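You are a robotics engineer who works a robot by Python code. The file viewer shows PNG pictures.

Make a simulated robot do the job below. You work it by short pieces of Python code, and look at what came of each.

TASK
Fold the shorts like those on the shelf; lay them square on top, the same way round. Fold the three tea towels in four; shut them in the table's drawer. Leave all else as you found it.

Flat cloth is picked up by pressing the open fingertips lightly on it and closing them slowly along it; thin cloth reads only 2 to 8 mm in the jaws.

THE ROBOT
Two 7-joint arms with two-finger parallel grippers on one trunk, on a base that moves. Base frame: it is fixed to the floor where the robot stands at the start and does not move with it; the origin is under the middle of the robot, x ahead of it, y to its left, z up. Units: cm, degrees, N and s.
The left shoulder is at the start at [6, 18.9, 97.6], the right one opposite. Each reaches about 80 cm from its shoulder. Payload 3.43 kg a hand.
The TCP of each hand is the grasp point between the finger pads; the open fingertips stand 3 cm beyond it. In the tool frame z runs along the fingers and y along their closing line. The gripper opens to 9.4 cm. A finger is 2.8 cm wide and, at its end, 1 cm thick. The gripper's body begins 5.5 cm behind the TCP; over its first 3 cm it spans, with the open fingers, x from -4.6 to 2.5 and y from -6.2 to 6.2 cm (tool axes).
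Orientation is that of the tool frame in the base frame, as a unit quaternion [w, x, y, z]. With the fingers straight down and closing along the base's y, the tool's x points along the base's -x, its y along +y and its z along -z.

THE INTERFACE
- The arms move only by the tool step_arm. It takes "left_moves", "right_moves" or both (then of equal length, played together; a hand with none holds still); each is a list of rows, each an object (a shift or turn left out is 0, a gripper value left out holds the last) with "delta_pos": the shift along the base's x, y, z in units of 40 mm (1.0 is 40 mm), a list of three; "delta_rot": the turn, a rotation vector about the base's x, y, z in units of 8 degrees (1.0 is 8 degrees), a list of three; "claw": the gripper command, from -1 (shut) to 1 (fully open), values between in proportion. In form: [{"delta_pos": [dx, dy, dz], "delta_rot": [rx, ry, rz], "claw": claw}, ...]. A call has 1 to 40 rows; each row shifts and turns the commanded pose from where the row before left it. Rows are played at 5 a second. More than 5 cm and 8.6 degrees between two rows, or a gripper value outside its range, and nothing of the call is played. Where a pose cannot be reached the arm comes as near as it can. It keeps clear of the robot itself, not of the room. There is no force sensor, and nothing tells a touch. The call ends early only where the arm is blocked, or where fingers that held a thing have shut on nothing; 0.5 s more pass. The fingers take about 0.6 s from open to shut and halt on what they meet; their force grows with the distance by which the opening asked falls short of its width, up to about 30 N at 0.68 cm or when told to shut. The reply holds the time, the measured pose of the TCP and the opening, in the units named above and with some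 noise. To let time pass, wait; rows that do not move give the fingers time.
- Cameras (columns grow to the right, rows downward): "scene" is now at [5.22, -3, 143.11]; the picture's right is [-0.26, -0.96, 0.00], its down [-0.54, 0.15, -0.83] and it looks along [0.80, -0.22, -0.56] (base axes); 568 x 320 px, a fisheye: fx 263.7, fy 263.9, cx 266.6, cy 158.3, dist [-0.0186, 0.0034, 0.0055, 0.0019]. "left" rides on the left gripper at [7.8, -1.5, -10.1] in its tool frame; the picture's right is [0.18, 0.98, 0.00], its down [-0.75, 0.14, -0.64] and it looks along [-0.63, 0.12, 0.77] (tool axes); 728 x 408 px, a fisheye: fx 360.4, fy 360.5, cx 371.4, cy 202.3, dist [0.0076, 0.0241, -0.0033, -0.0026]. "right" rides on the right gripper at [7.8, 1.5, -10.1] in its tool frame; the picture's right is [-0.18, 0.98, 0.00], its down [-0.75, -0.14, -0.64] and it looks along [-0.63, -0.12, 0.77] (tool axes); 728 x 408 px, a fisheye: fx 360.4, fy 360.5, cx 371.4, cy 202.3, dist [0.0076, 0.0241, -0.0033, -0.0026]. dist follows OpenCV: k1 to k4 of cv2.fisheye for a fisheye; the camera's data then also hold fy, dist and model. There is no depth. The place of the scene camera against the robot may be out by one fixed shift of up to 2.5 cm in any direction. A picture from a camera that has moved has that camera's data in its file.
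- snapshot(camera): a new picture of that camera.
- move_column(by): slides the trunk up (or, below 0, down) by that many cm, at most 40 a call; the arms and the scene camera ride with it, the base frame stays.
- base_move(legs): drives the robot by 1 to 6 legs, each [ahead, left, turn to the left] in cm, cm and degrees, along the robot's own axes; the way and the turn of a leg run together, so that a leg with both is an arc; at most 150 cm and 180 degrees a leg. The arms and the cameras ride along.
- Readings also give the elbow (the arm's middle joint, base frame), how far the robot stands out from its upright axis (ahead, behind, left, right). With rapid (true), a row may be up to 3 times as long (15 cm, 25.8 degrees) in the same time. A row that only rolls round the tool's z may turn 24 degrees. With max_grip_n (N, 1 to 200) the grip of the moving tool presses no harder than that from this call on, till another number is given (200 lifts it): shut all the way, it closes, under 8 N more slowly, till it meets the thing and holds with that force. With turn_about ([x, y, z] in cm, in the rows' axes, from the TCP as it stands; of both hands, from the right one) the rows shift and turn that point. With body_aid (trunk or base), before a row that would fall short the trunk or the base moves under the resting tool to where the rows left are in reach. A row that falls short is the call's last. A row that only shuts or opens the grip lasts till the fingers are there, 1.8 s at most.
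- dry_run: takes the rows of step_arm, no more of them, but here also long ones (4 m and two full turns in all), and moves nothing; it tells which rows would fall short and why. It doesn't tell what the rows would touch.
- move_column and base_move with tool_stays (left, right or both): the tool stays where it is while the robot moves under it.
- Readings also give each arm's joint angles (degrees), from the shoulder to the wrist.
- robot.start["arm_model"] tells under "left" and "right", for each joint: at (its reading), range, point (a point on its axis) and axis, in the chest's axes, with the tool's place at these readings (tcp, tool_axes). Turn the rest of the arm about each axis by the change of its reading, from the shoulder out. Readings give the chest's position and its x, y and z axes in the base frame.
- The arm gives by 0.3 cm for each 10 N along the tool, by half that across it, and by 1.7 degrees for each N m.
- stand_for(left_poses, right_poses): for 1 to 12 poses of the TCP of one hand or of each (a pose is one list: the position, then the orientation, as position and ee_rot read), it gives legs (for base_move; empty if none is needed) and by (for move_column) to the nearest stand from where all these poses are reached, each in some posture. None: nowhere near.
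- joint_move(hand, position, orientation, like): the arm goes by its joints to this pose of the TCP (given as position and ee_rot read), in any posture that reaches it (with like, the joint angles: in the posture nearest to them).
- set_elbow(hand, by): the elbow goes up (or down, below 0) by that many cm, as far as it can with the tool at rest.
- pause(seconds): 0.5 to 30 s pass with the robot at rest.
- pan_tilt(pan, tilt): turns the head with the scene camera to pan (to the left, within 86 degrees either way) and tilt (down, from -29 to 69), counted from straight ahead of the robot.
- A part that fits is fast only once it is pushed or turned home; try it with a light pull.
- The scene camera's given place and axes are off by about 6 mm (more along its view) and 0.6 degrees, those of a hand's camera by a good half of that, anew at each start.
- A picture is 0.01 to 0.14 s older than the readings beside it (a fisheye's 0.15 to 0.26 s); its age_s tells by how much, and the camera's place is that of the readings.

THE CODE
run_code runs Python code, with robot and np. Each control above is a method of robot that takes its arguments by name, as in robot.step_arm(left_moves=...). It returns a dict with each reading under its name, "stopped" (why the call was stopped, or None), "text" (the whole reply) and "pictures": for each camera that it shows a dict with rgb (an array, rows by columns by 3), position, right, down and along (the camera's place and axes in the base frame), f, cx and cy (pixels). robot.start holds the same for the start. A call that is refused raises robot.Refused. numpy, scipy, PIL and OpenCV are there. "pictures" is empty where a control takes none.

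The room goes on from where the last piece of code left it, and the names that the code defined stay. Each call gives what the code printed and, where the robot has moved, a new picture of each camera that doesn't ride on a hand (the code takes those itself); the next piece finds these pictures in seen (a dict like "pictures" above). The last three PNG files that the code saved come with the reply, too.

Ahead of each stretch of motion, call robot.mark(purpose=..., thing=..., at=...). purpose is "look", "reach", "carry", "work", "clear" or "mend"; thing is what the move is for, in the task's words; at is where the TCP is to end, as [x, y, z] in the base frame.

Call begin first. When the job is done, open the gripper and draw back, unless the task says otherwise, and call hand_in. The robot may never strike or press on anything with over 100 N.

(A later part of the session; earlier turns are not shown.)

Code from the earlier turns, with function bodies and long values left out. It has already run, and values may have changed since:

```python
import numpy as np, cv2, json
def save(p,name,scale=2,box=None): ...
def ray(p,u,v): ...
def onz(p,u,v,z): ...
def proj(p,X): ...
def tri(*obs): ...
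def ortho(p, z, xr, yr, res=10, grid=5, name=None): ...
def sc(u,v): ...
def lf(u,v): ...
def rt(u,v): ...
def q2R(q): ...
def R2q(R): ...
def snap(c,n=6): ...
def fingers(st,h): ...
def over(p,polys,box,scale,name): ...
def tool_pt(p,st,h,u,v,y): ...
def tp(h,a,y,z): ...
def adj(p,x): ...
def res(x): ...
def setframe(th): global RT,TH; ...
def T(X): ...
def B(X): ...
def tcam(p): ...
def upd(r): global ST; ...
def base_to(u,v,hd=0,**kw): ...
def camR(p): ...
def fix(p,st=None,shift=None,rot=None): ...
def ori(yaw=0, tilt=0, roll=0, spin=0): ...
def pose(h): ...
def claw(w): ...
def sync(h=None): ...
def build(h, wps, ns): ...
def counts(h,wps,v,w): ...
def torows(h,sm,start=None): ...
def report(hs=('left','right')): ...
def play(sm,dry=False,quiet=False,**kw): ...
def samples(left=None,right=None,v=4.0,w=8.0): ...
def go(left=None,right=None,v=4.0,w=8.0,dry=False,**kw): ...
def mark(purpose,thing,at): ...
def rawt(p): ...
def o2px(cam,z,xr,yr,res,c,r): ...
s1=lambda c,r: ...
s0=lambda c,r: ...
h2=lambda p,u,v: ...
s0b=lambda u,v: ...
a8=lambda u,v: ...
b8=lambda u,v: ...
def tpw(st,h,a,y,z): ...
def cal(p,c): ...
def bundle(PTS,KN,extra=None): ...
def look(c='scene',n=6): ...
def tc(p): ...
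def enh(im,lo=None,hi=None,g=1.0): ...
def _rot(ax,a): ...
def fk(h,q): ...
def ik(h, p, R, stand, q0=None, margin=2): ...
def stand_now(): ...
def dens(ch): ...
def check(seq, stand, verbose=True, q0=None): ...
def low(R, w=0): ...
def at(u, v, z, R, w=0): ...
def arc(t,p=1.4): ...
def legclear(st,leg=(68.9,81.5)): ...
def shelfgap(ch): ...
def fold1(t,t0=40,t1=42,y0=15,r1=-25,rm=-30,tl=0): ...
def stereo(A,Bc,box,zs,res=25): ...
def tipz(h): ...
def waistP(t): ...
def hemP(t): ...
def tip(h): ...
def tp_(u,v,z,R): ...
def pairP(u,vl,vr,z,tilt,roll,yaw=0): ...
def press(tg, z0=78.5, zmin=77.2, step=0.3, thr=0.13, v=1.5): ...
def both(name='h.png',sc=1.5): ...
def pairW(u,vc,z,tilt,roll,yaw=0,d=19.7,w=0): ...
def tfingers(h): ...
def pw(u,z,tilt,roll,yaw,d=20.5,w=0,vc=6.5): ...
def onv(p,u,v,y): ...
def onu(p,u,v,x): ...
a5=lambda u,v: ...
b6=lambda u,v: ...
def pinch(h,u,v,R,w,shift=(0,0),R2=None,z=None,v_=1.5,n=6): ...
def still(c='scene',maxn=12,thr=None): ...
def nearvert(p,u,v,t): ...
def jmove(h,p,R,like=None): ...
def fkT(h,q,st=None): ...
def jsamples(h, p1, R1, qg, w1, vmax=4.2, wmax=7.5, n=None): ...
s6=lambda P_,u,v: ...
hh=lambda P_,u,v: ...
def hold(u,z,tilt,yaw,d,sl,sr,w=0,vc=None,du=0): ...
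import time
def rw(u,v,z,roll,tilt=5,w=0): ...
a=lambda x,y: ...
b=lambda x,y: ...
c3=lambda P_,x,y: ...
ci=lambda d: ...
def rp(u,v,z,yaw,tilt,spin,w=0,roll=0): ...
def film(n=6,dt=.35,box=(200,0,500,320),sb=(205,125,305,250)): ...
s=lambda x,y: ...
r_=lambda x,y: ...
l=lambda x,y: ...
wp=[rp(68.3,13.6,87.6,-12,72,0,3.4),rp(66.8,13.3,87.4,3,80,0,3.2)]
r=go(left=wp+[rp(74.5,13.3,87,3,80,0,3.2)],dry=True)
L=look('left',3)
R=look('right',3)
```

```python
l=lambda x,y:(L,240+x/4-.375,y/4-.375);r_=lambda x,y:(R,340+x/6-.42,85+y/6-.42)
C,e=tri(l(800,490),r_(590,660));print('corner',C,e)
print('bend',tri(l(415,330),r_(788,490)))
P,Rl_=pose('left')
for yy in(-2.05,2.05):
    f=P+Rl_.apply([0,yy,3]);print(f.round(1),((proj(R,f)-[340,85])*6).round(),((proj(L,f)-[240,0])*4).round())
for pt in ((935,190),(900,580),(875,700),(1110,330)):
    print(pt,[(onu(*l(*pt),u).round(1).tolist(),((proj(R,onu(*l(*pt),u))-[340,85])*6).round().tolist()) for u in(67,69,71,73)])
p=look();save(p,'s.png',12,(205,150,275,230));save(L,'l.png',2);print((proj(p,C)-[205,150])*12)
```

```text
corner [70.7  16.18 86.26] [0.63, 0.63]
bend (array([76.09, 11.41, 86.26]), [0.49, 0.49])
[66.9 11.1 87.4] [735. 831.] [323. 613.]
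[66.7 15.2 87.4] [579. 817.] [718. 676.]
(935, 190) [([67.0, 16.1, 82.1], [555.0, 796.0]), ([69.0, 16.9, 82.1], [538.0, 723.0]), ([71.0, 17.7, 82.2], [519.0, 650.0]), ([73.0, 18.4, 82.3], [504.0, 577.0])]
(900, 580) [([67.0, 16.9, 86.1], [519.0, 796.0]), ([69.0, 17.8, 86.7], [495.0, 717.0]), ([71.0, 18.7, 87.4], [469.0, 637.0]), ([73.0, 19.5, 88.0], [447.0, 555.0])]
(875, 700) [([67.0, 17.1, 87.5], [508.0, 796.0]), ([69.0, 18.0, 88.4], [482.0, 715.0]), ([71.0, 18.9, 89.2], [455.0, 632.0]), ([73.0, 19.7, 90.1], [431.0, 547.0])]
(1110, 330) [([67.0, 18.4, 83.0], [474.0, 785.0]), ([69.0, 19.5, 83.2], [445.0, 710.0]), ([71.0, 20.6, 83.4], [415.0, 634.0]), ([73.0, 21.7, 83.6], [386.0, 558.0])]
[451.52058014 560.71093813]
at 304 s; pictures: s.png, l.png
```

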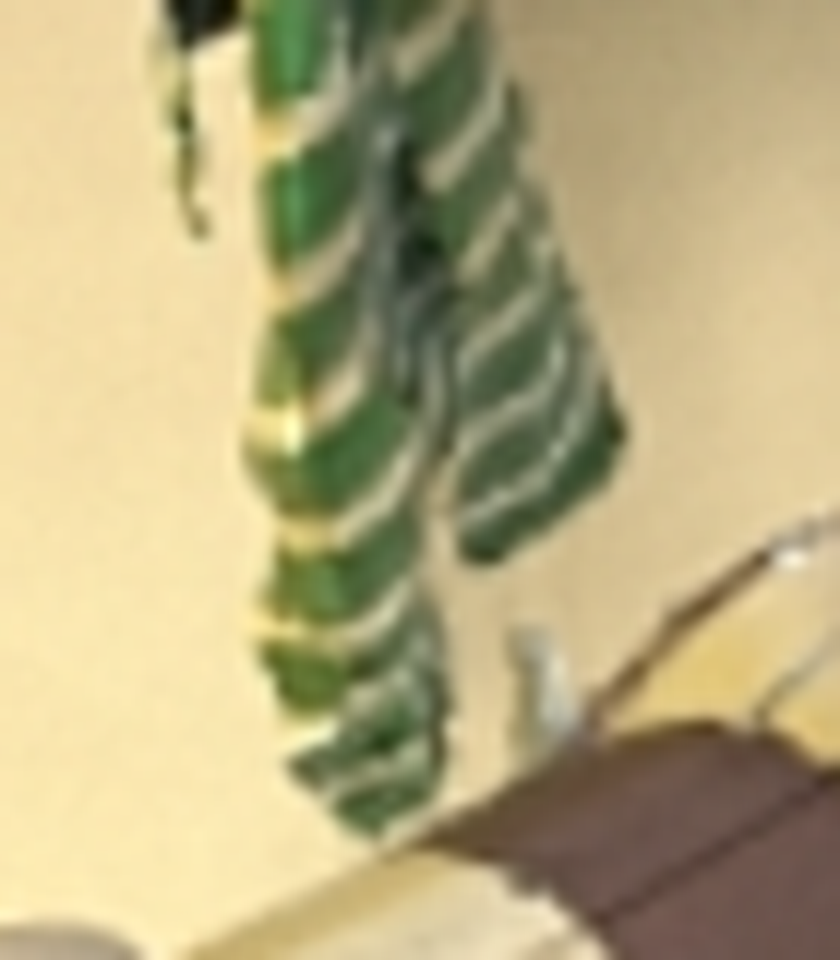

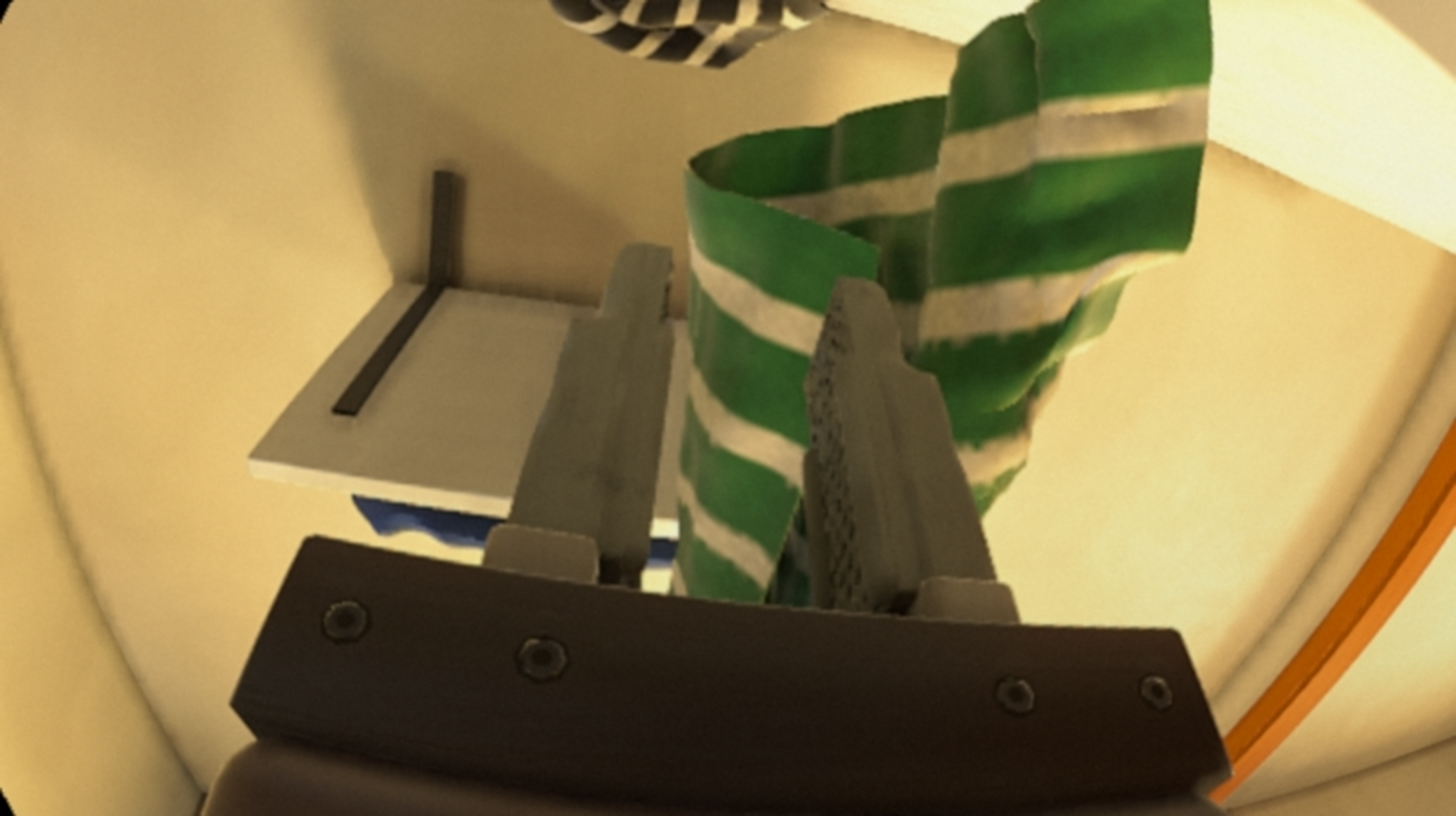

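```python
wr=[rp(71,16,127,22,42,-172),rp(71.5,9,127.6,14,42,-172)]
wl=[rp(65.5,13.1,87.2,0,78,0,3.6),rp(64.5,10.5,86.6,-12,76,0,3.6)]
r=go(left=wl,right=wr,dry=True)
if 'short' not in r['text']:go(left=wl,right=wr,v=.9,w=4)
time.sleep(3)
L=look('left',3);R=look('right',3);p=look()
save(L,'l.png',2);save(R,'r.png',6,(300,85,520,265));print(tip('left'));save(p,'s.png',12,(210,150,290,230))
```

```text
dry 3 every row is in reach
left [61.72 11.11 87.36] off [0.06 0.01 0.03] 0.1 w 3.71 q [-53.5, 70.4, 29.3, 101.2, 39.8, -91.8, 13.6]
right [ 69.61   8.47 129.87] off [ 0.05 -0.04  0.04] 0.2 w 0.17 q [-17.0, 1.0, -4.4, 114.4, -4.5, 27.0, -165.7]
[64.56281239 10.50637762 86.62955226]
at 309 s; pictures: scene, l.png, r.png, s.png
```

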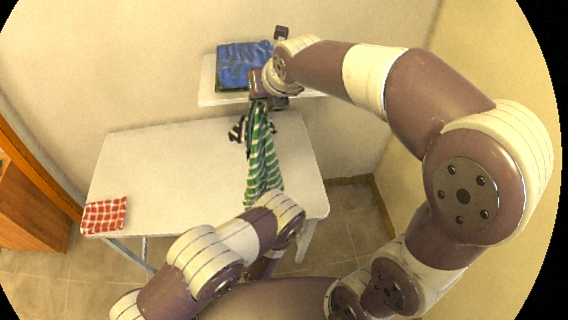

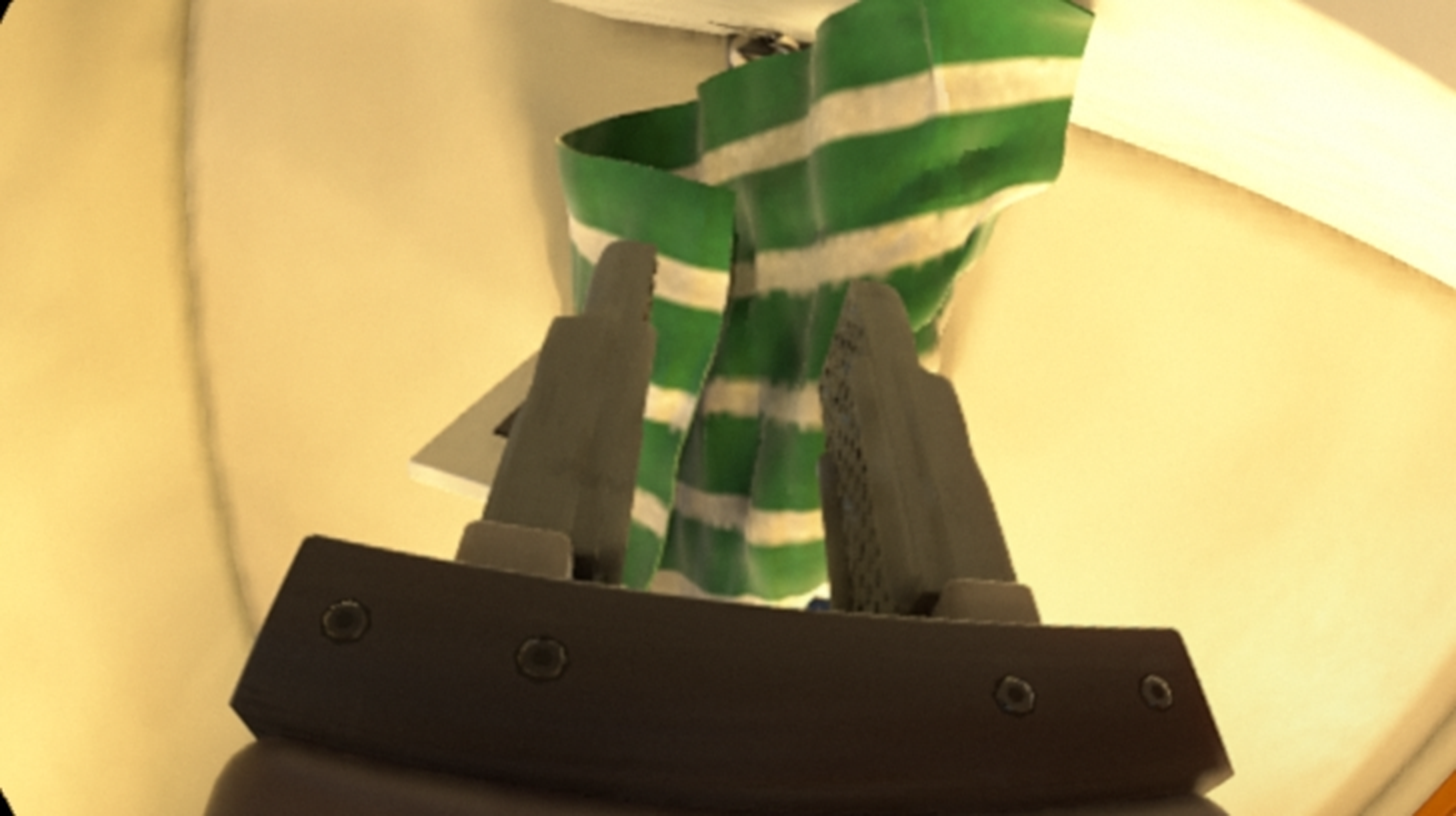

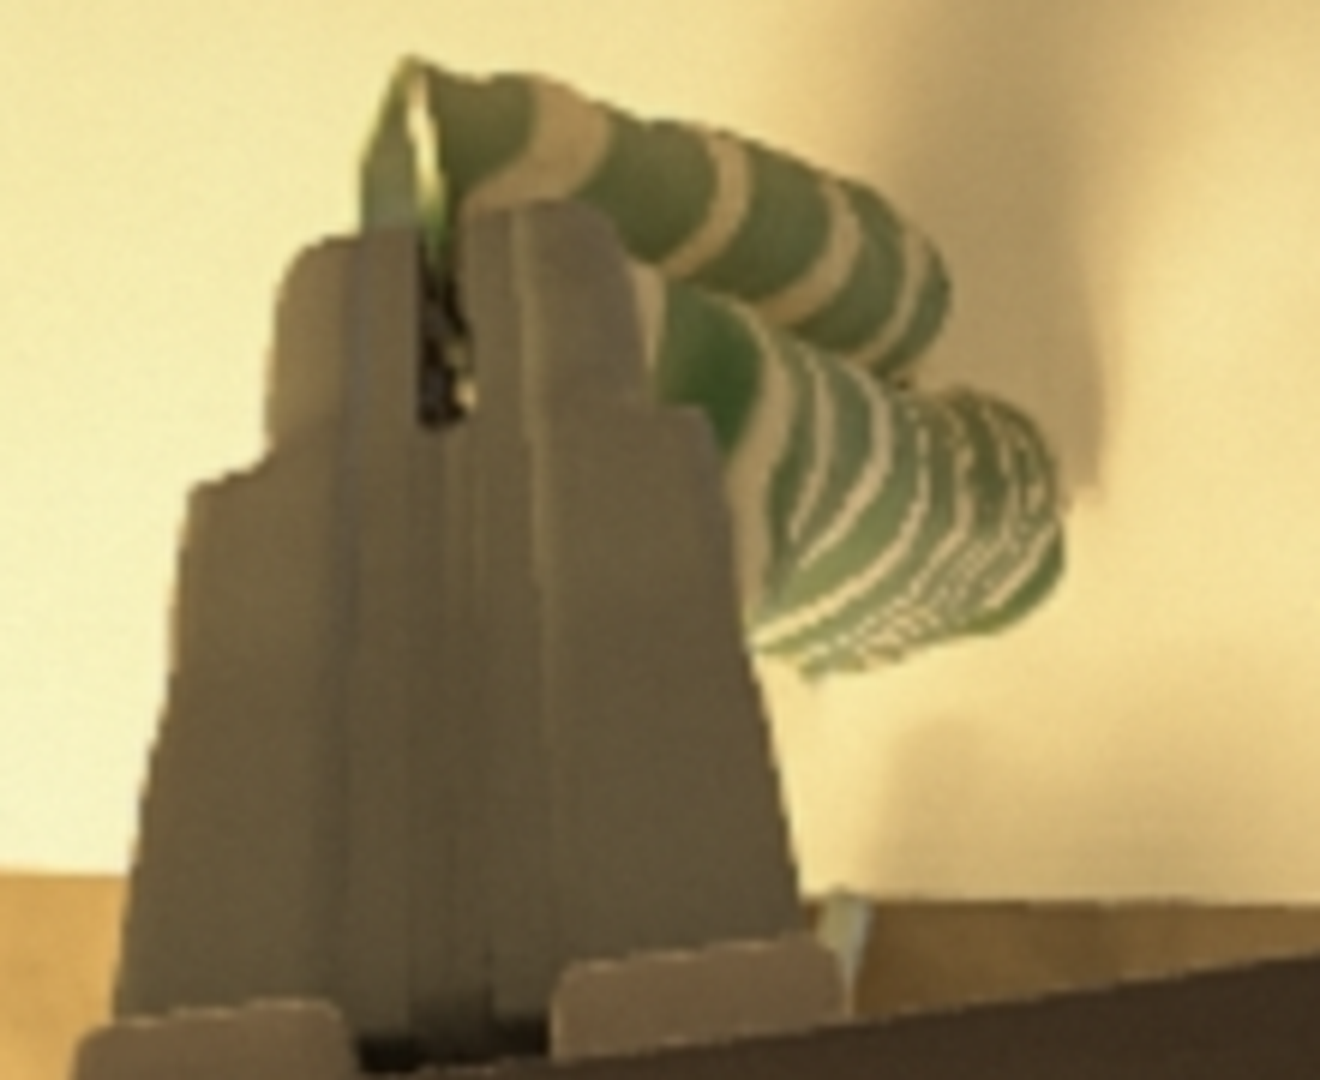

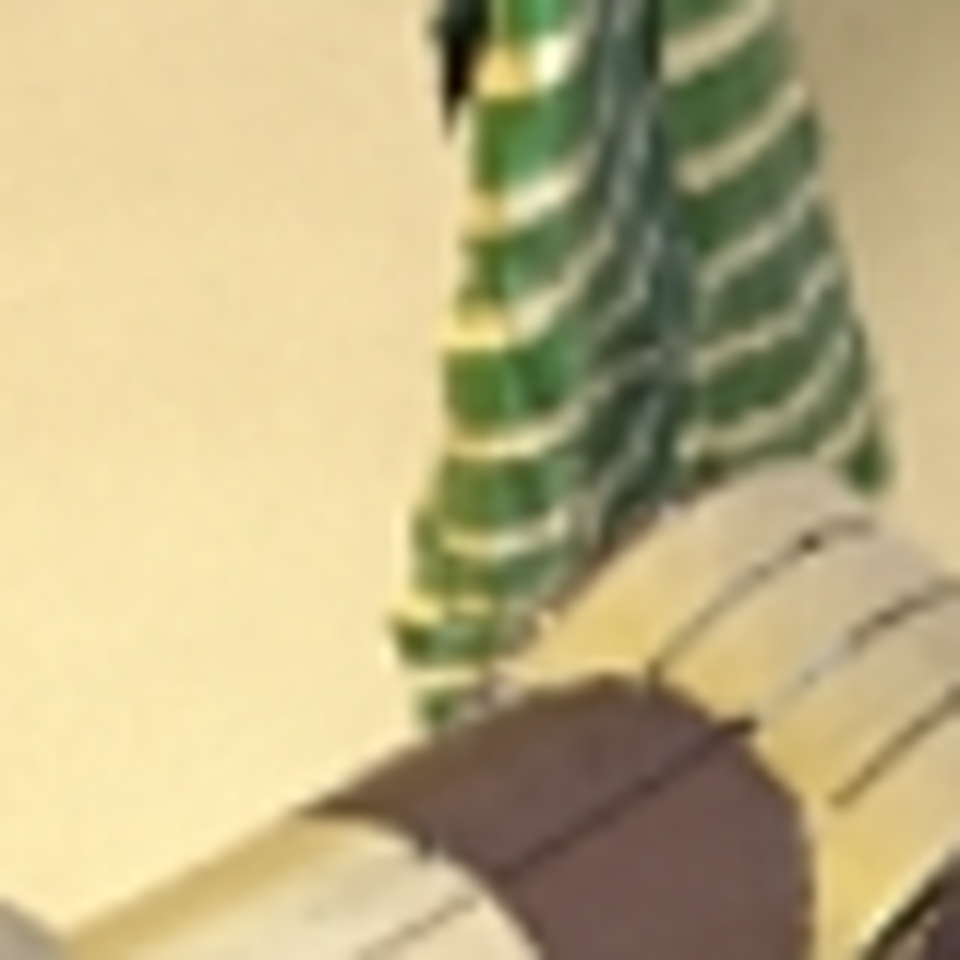

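```python
r_=lambda x,y:(R,300+x/6-.42,85+y/6-.42);s=lambda x,y:(p,210+x/12-.46,150+y/12-.46)
C,e=tri(hh(L,735,190),r_(810,682));print('corner',C,e)
print('bend',tri(hh(L,560,143),r_(1063,560)))
P,Rl_=pose('left')
for yy in(-2.35,2.35):
    f=P+Rl_.apply([-1.4,yy,3]);print(f.round(1),((proj(R,f)-[300,85])*6).round(),((proj(L,f))*2).round())
print('low',tri(hh(L,1093,12),s(430,735)),'kink',tri(hh(L,1060,182),s(392,625)))
# the cloth behind: depth from the stripe spacing
for a_,b_ in (((935,88),(925,243)),((812,135),(815,268)),((790,268),(790,402)),((730,245),(725,290))):
    ra,rb=ray(*hh(L,*a_)),ray(*hh(L,*b_))
    ra=ra[-1] if isinstance(ra,tuple) else ra;rb=rb[-1] if isinstance(rb,tuple) else rb
    ang=np.arccos(ra@rb/np.linalg.norm(ra)/np.linalg.norm(rb));d=4.2/ang;print(a_,round(d,1),(L['position']+ra/np.linalg.norm(ra)*d).round(1))
```

```text
corner [70.72  8.61 85.  ] [0.25, 0.25]
bend (array([74.04,  1.82, 85.01]), [0.25, 0.25])
[64.4  8.1 88. ] [809. 925.] [624. 359.]
[65.4 12.7 88. ] [629. 884.] [838. 391.]
low (array([69.24, 16.4 , 78.2 ]), [0.48, 0.48]) kink (array([70.68, 17.05, 82.66]), [0.48, 0.48])
(935, 88) 19.8 [70.5 13.6 81.1]
(812, 135) 22.9 [73.6 10.5 83.2]
(790, 268) 22.6 [72.7 10.7 87.4]
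(730, 245) 67.0 [115.3   2.4  97.1]
at 309 s; pictures: none, as the robot has not moved
```

```python
mark('reach','green tea towel, second corner',(69,8.3,86.8))
wp=[rp(65.6,10.6,86.3,-30,76,0,3.2),rp(68.3,9.0,86.1,-40,76,0,3.2)]
r=go(left=wp+[rp(71.35,6.4,86.1,-40,76,0,3.2)],dry=True)
if 'short' not in r['text']:go(left=wp,v=1.2,w=6)
time.sleep(1.5)
L=look('left',3);R=look('right',3)
save(L,'l.png',2);save(R,'r.png',6,(300,85,520,265));print(tip('left'))
```

```text
dry 7 every row is in reach
left [66.15 10.88 86.82] off [ 0.08  0.01 -0.01] 0.2 w 3.11 q [-25.2, 71.5, 28.2, 98.3, -14.6, -93.4, -4.5]
[68.37573572  9.00621069 86.09648068]
at 311 s; pictures: scene, l.png, r.png
```

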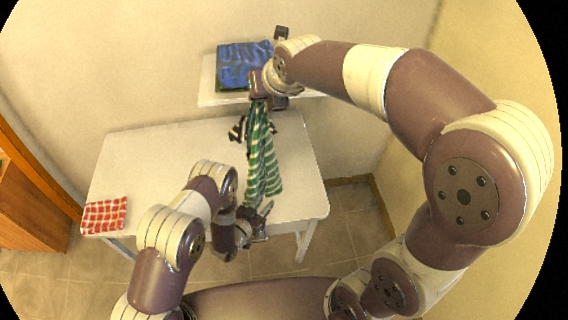

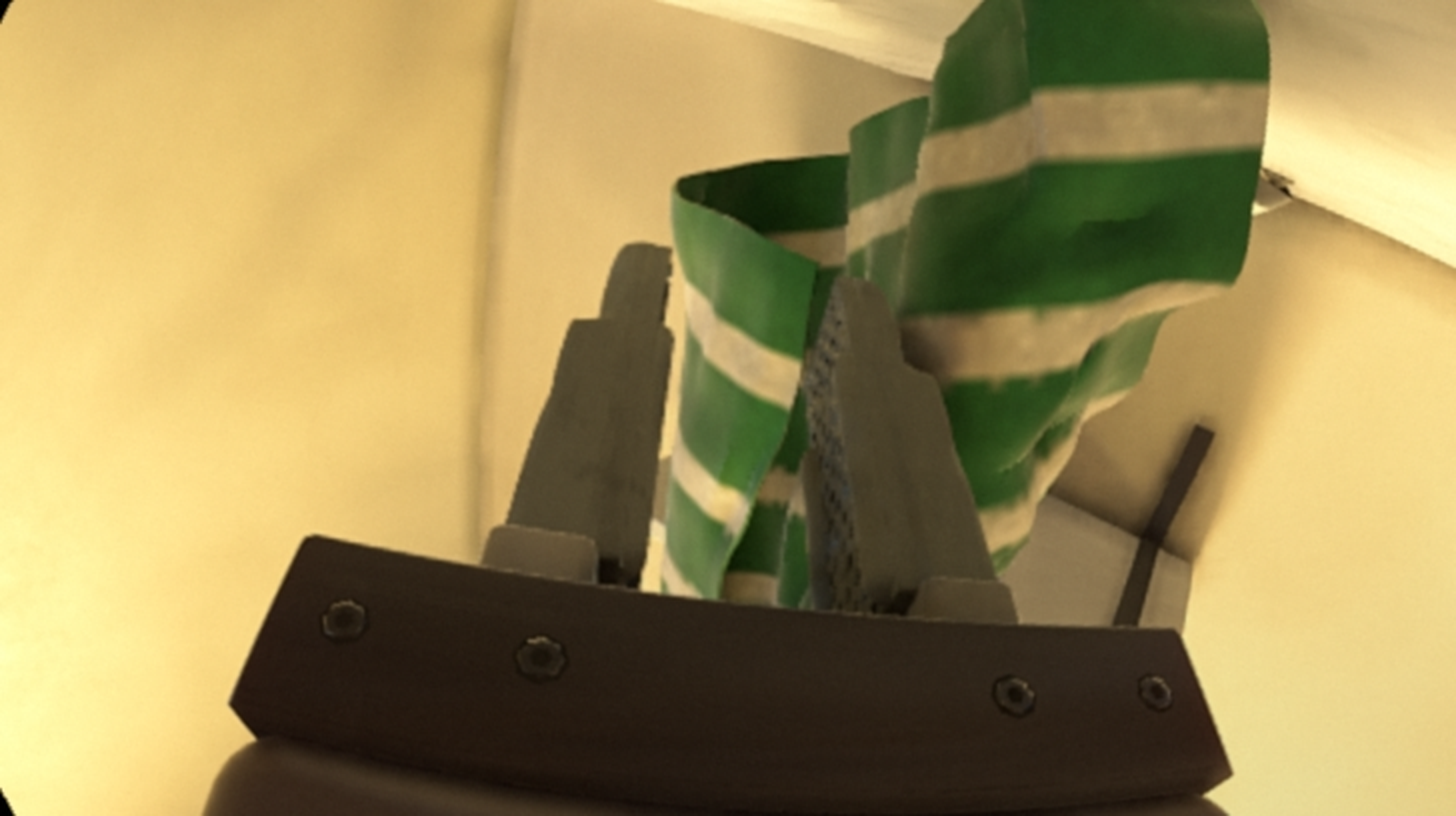

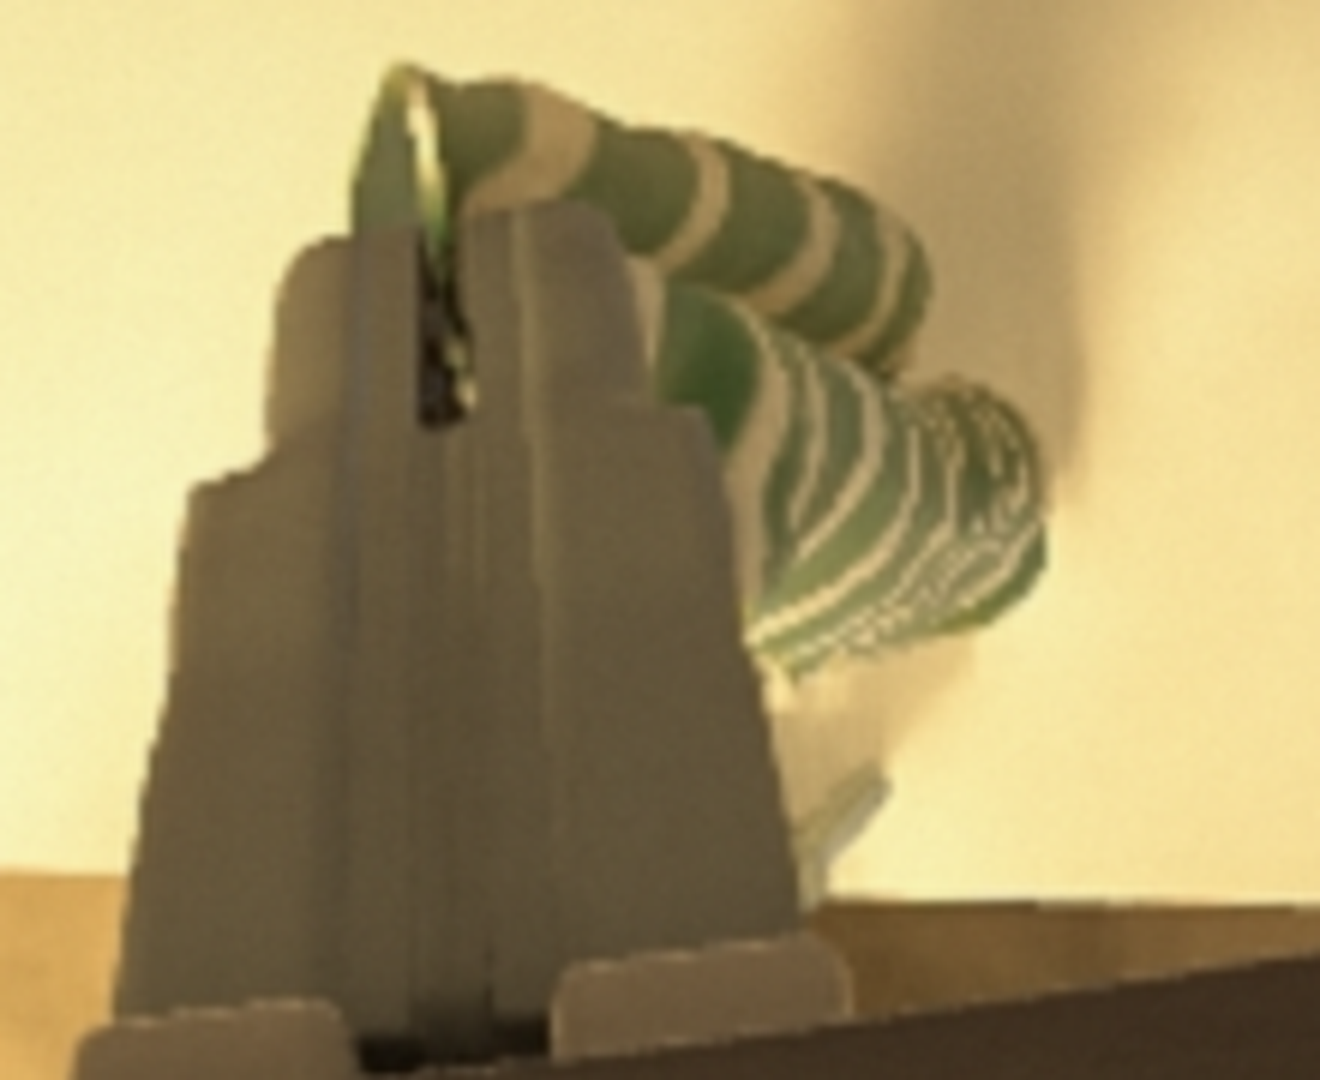

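```python
P,Rl_=pose('left')
def intool(h,X,zs):
    P,R_=pose(h);o=R_.inv().apply(X[0]['position']-P);d=R_.inv().apply(onu(*X,200)-X[0]['position']) if onu(*X,200)[0]>X[0]['position'][0] else None
    return [(o+d*(z-o[2])/d[2]).round(2) for z in zs]
print('corner',intool('left',hh(L,818,262),(3,4,5,6)))
print('edge',intool('left',hh(L,795,400),(3,4,5,6)))
print('ltip',intool('left',hh(L,836,280),(3,)),'rtip',intool('left',hh(L,671,248),(3,)))
C,e=tri(hh(L,818,262),r_(790,682));print(C,e,Rl_.inv().apply(C-P))
for yy in(-2.05,2.05):
    f=P+Rl_.apply([-1.4,yy,3]);print(f.round(1),((proj(R,f)-[300,85])*6).round())
```

```text
corner [array([1.64, 1.18, 3.  ]), array([1.12, 1.4 , 4.  ]), array([0.6 , 1.61, 5.  ]), array([0.09, 1.82, 6.  ])]
edge [array([-1.81,  1.54,  3.  ]), array([-2.61,  1.78,  4.  ]), array([-3.41,  2.02,  5.  ]), array([-4.21,  2.27,  6.  ])]
ltip [array([1.32, 1.63, 3.  ])] rtip [array([ 1.41, -1.63,  3.  ])]
[70.72  9.01 85.01] [0.1, 0.1] [0.61991347 1.51537968 4.99884001]
[67.3  7.2 87.5] [848. 810.]
[70.  10.4 87.5] [727. 705.]
at 311 s; pictures: none, as the robot has not moved
```

```python
d_=np.array([.766,-.643,0]);n_=np.array([.643,.766,0]);t0=np.array([68.3,9.0,86.1])
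a1=t0+.9*n_+.5*d_;a2=t0+.7*n_+4.2*d_
go(left=[rp(*a1,-41,77,0,3.8)+(None,2),rp(*a2,-45,77,0,3.8)],v=1)
time.sleep(1)
L=look('left',3);R=look('right',3)
save(L,'l.png',2);save(R,'r.png',6,(300,85,520,265));print(tip('left'))
```

```text
left [69.96  8.86 86.8 ] off [ 0.06 -0.04  0.03] 0.3 w 3.81 q [-22.5, 73.6, 23.7, 91.4, -22.1, -85.4, -3.5]
[72.03519852  6.79670674 86.13776137]
at 312 s; pictures: scene, l.png, r.png
```

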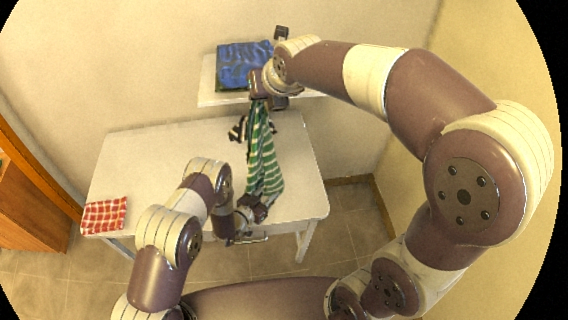

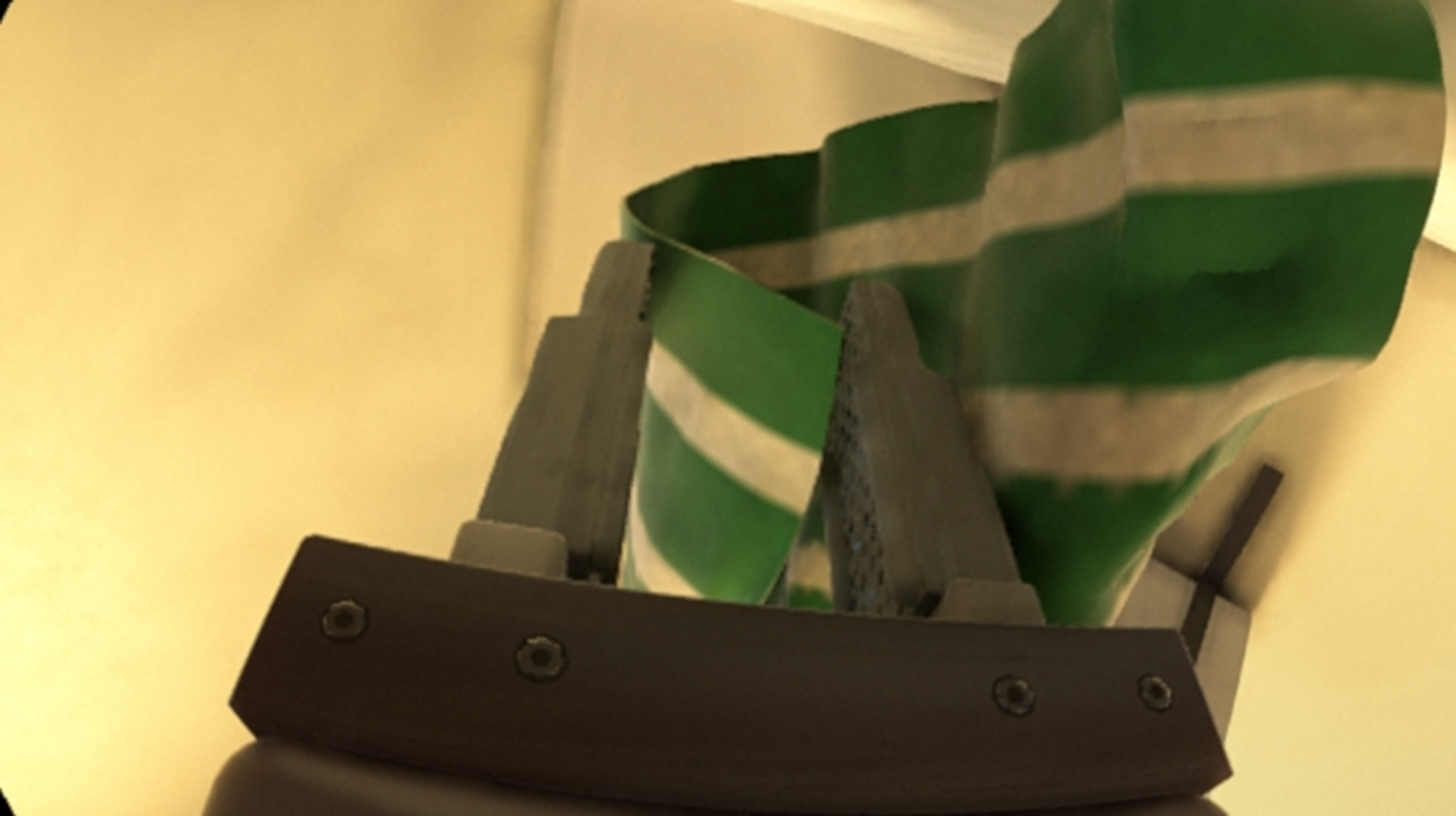

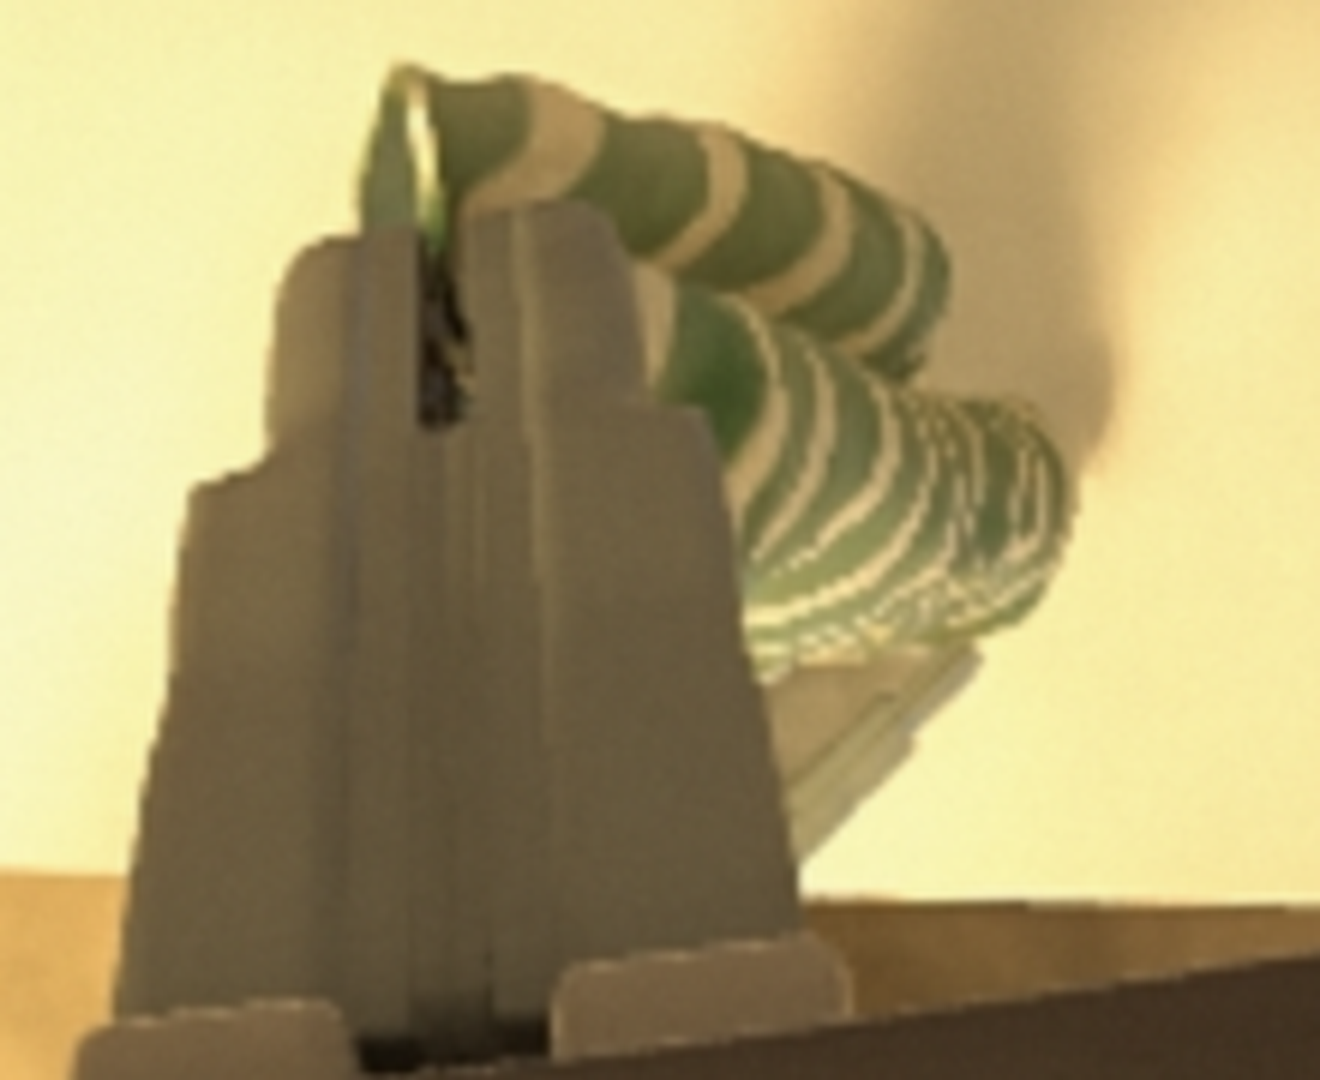

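```python
for n,pt in dict(corner=(843,328),s1=(823,452),s2=(805,513),r0=(665,243),r1=(655,345)).items():
    print(n,intool('left',hh(L,*pt),(0,1,2,3,4)))
P,Rl_=pose('left');print(Rl_.inv().apply([0,0,1]))
for z in(0,1,2,3):
    X=P+Rl_.apply(intool('left',hh(L,843,328),(z,))[0]);print(z,X.round(1))
```

```text
corner [array([2.15, 1.2 , 0.  ]), array([1.51, 1.48, 1.  ]), array([0.88, 1.77, 2.  ]), array([0.25, 2.05, 3.  ]), array([-0.38,  2.34,  4.  ])]
s1 [array([-0.48,  1.56,  0.  ]), array([-1.39,  1.88,  1.  ]), array([-2.31,  2.21,  2.  ]), array([-3.23,  2.53,  3.  ]), array([-4.14,  2.85,  4.  ])]
s2 [array([-2.13,  1.65,  0.  ]), array([-3.23,  1.98,  1.  ]), array([-4.33,  2.31,  2.  ]), array([-5.42,  2.65,  3.  ]), array([-6.52,  2.98,  4.  ])]
r0 [array([ 3.1 , -1.68,  0.  ]), array([ 2.57, -1.71,  1.  ]), array([ 2.04, -1.74,  2.  ]), array([ 1.51, -1.77,  3.  ]), array([ 0.98, -1.8 ,  4.  ])]
r1 [array([ 1.28, -1.62,  0.  ]), array([ 0.55, -1.64,  1.  ]), array([-0.17, -1.66,  2.  ]), array([-0.9 , -1.68,  3.  ]), array([-1.63, -1.71,  4.  ])]
[-9.75331202e-01  3.96301982e-04 -2.20746209e-01]
0 [70.5 10.  84.7]
1 [71.5  9.5 85.1]
2 [72.5  8.9 85.5]
3 [73.4  8.3 85.9]
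at 312 s; pictures: none, as the robot has not moved
```

```python
t1=np.array([72.1,6.9,85.9])
go(left=[rp(*t1,-55,77,0,.4)+(None,7),(None,None,0,None,1)],v=1)
L=look('left',3);R=look('right',3)
save(L,'l.png',2);report(['left'])
```

```text
left [70.44  9.28 86.58] off [ 0.01 -0.01  0.01] 0.3 w 0.63 q [-15.8, 74.9, 21.5, 88.1, -38.9, -80.3, -2.9]
left [70.44  9.28 86.58] off [ 0.01 -0.01  0.01] 0.3 w 0.63 q [-15.8, 74.9, 21.5, 88.1, -38.9, -80.3, -2.9]
at 315 s; pictures: scene, l.png
```

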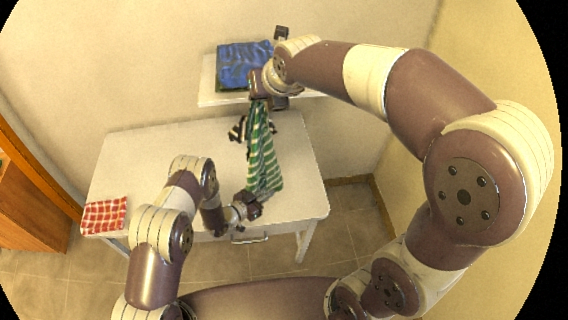

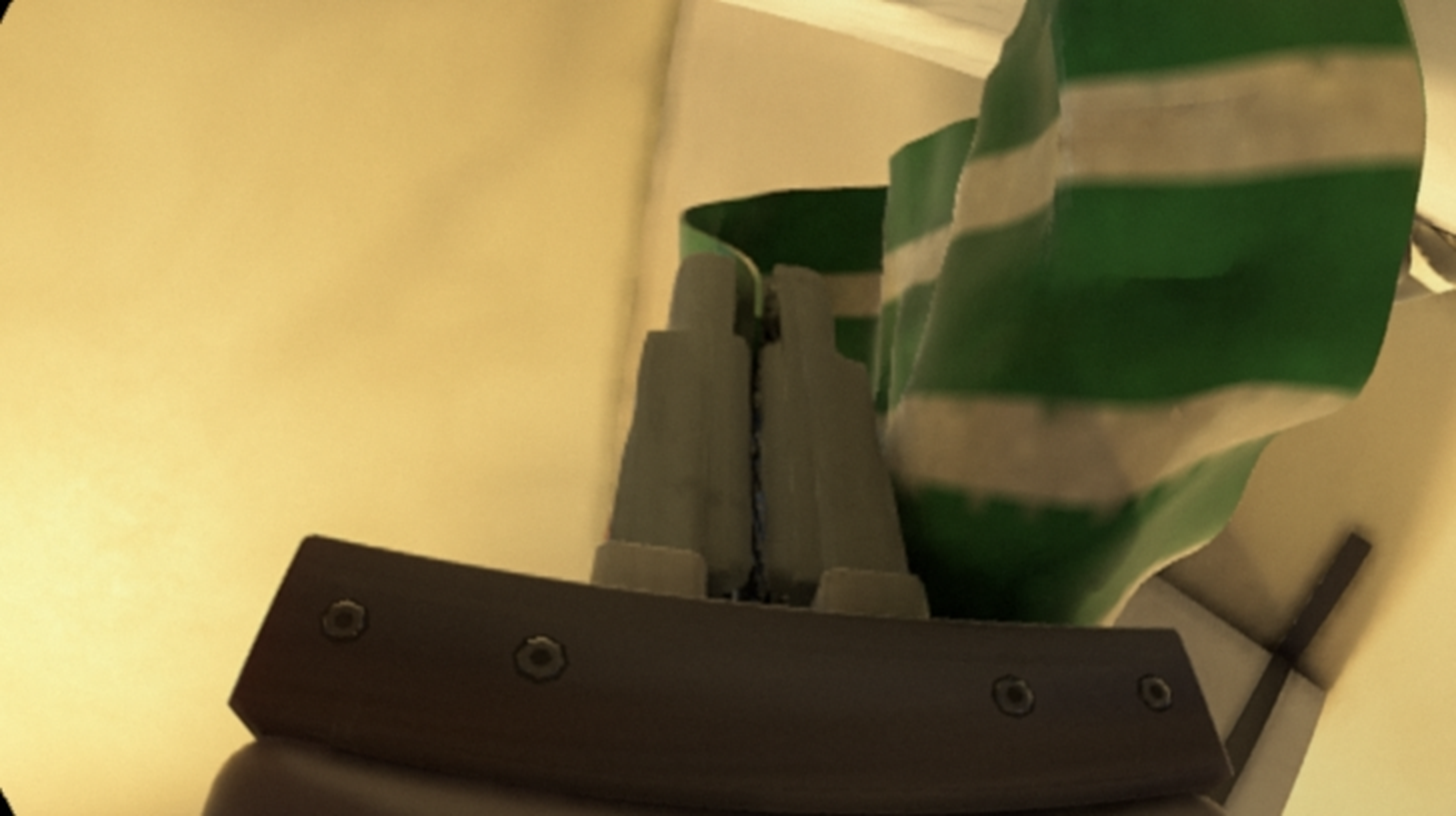

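```python
r=upd(robot.pause(seconds=.5));report()
L=look('left',3);save(L,'l.png',8,(310,80,450,220))
print(intool('left',hh(L,758,315),(0,1,1.5,2,3)))
```

```text
left [70.43  9.28 86.58] off [ 0.   -0.01  0.01] 0.3 w 0.63 q [-15.8, 74.9, 21.5, 88.1, -38.9, -80.3, -2.9]
right [ 69.61   8.52 129.86] off [0.06 0.01 0.03] 0.2 w 0.17 q [-17.0, 0.9, -4.4, 114.5, -4.5, 27.0, -165.6]
[array([ 2.15, -0.12,  0.  ]), array([1.51, 0.02, 1.  ]), array([1.19, 0.09, 1.5 ]), array([0.87, 0.16, 2.  ]), array([0.24, 0.3 , 3.  ])]
at 315 s; pictures: scene, l.png
```

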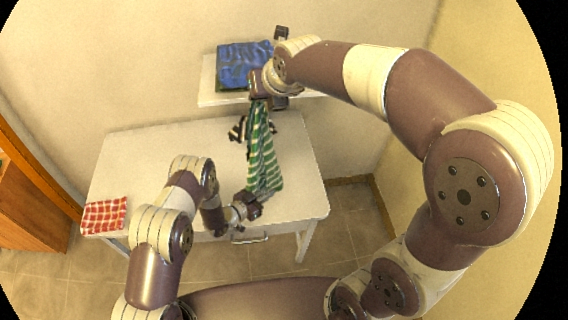

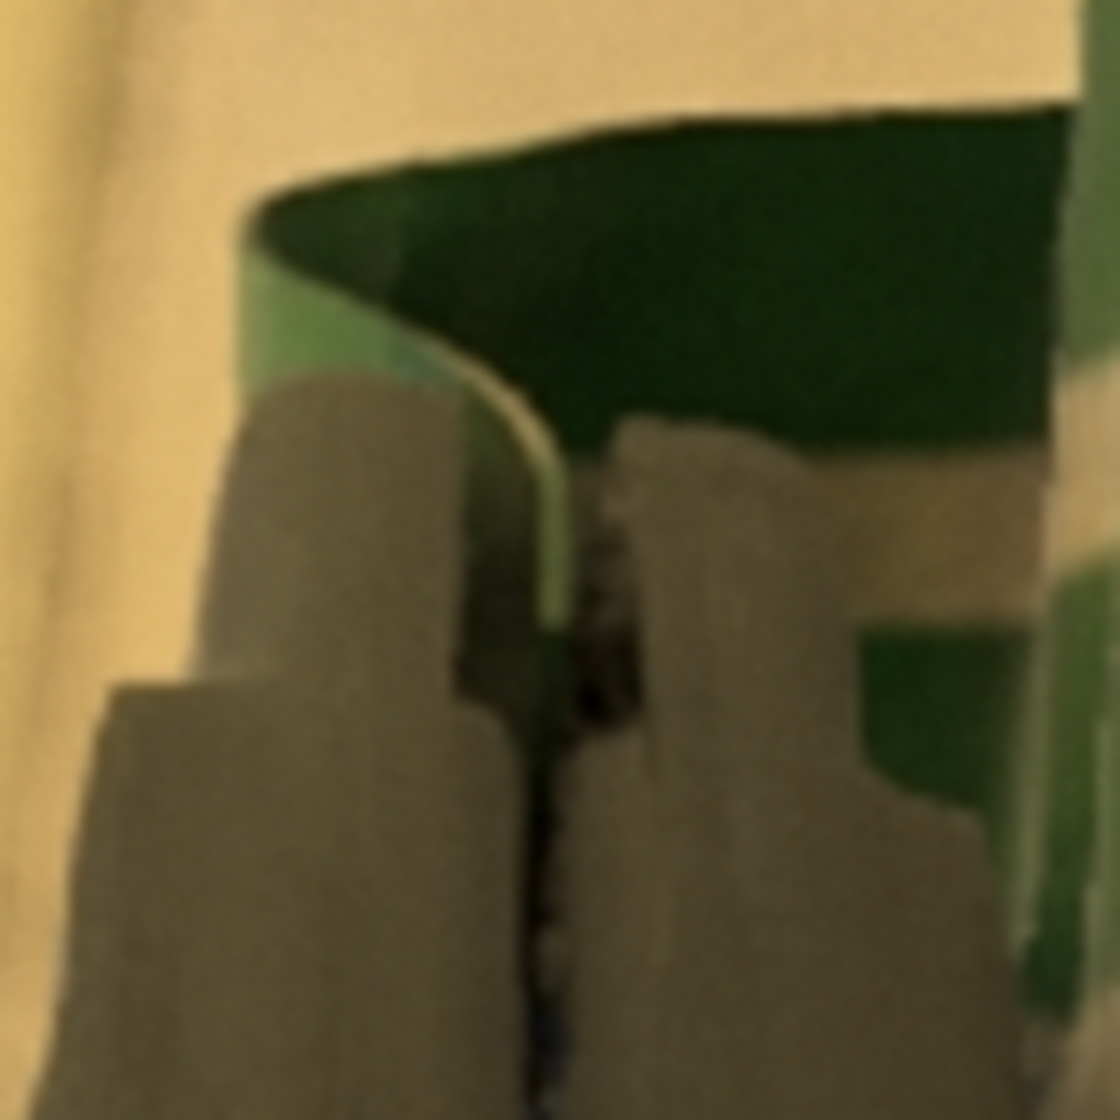

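```python
r=upd(robot.step_arm(left_moves=[{'claw':-1},{'claw':-1}]));report(['left']);print(r['text'][:600])
L=look('left',3);save(L,'l.png',8,(310,80,450,220))
```

```text
left [70.43  9.28 86.58] off [ 0.   -0.01  0.01] 0.3 w 0.63 q [-15.8, 74.9, 21.5, 88.1, -38.9, -80.3, -2.9]
clock: 315.7
left_position: [70.95, -3.46, 86.58]
left_ee_rot: [0.522, 0.423, 0.66, -0.336]
left_gripper_width: 0.63
left_joint angles: [-15.8, 74.9, 21.5, 88.1, -38.9, -80.3, -2.9]
left_elbow: [61.3, 15.29, 118.6]
right_position: [70.01, -4.06, 129.86]
right_ee_rot: [-0.038, 0.933, -0.034, 0.357]
right_gripper_width: 0.17
right_joint angles: [-17.0, 0.9, -4.4, 114.5, -4.5, 27.0, -165.6]
right_elbow: [29.79, -8.11, 151.6]
left joints allow a turn about the tool's z of: [170.0, -170.0]
trunk travel left (down, up): [-76.9, 22.1]
robot x, y, heading: [24.38, 11.16, -10.3]
stands out: [52.0, 26.0
at 316 s; pictures: scene, l.png
```

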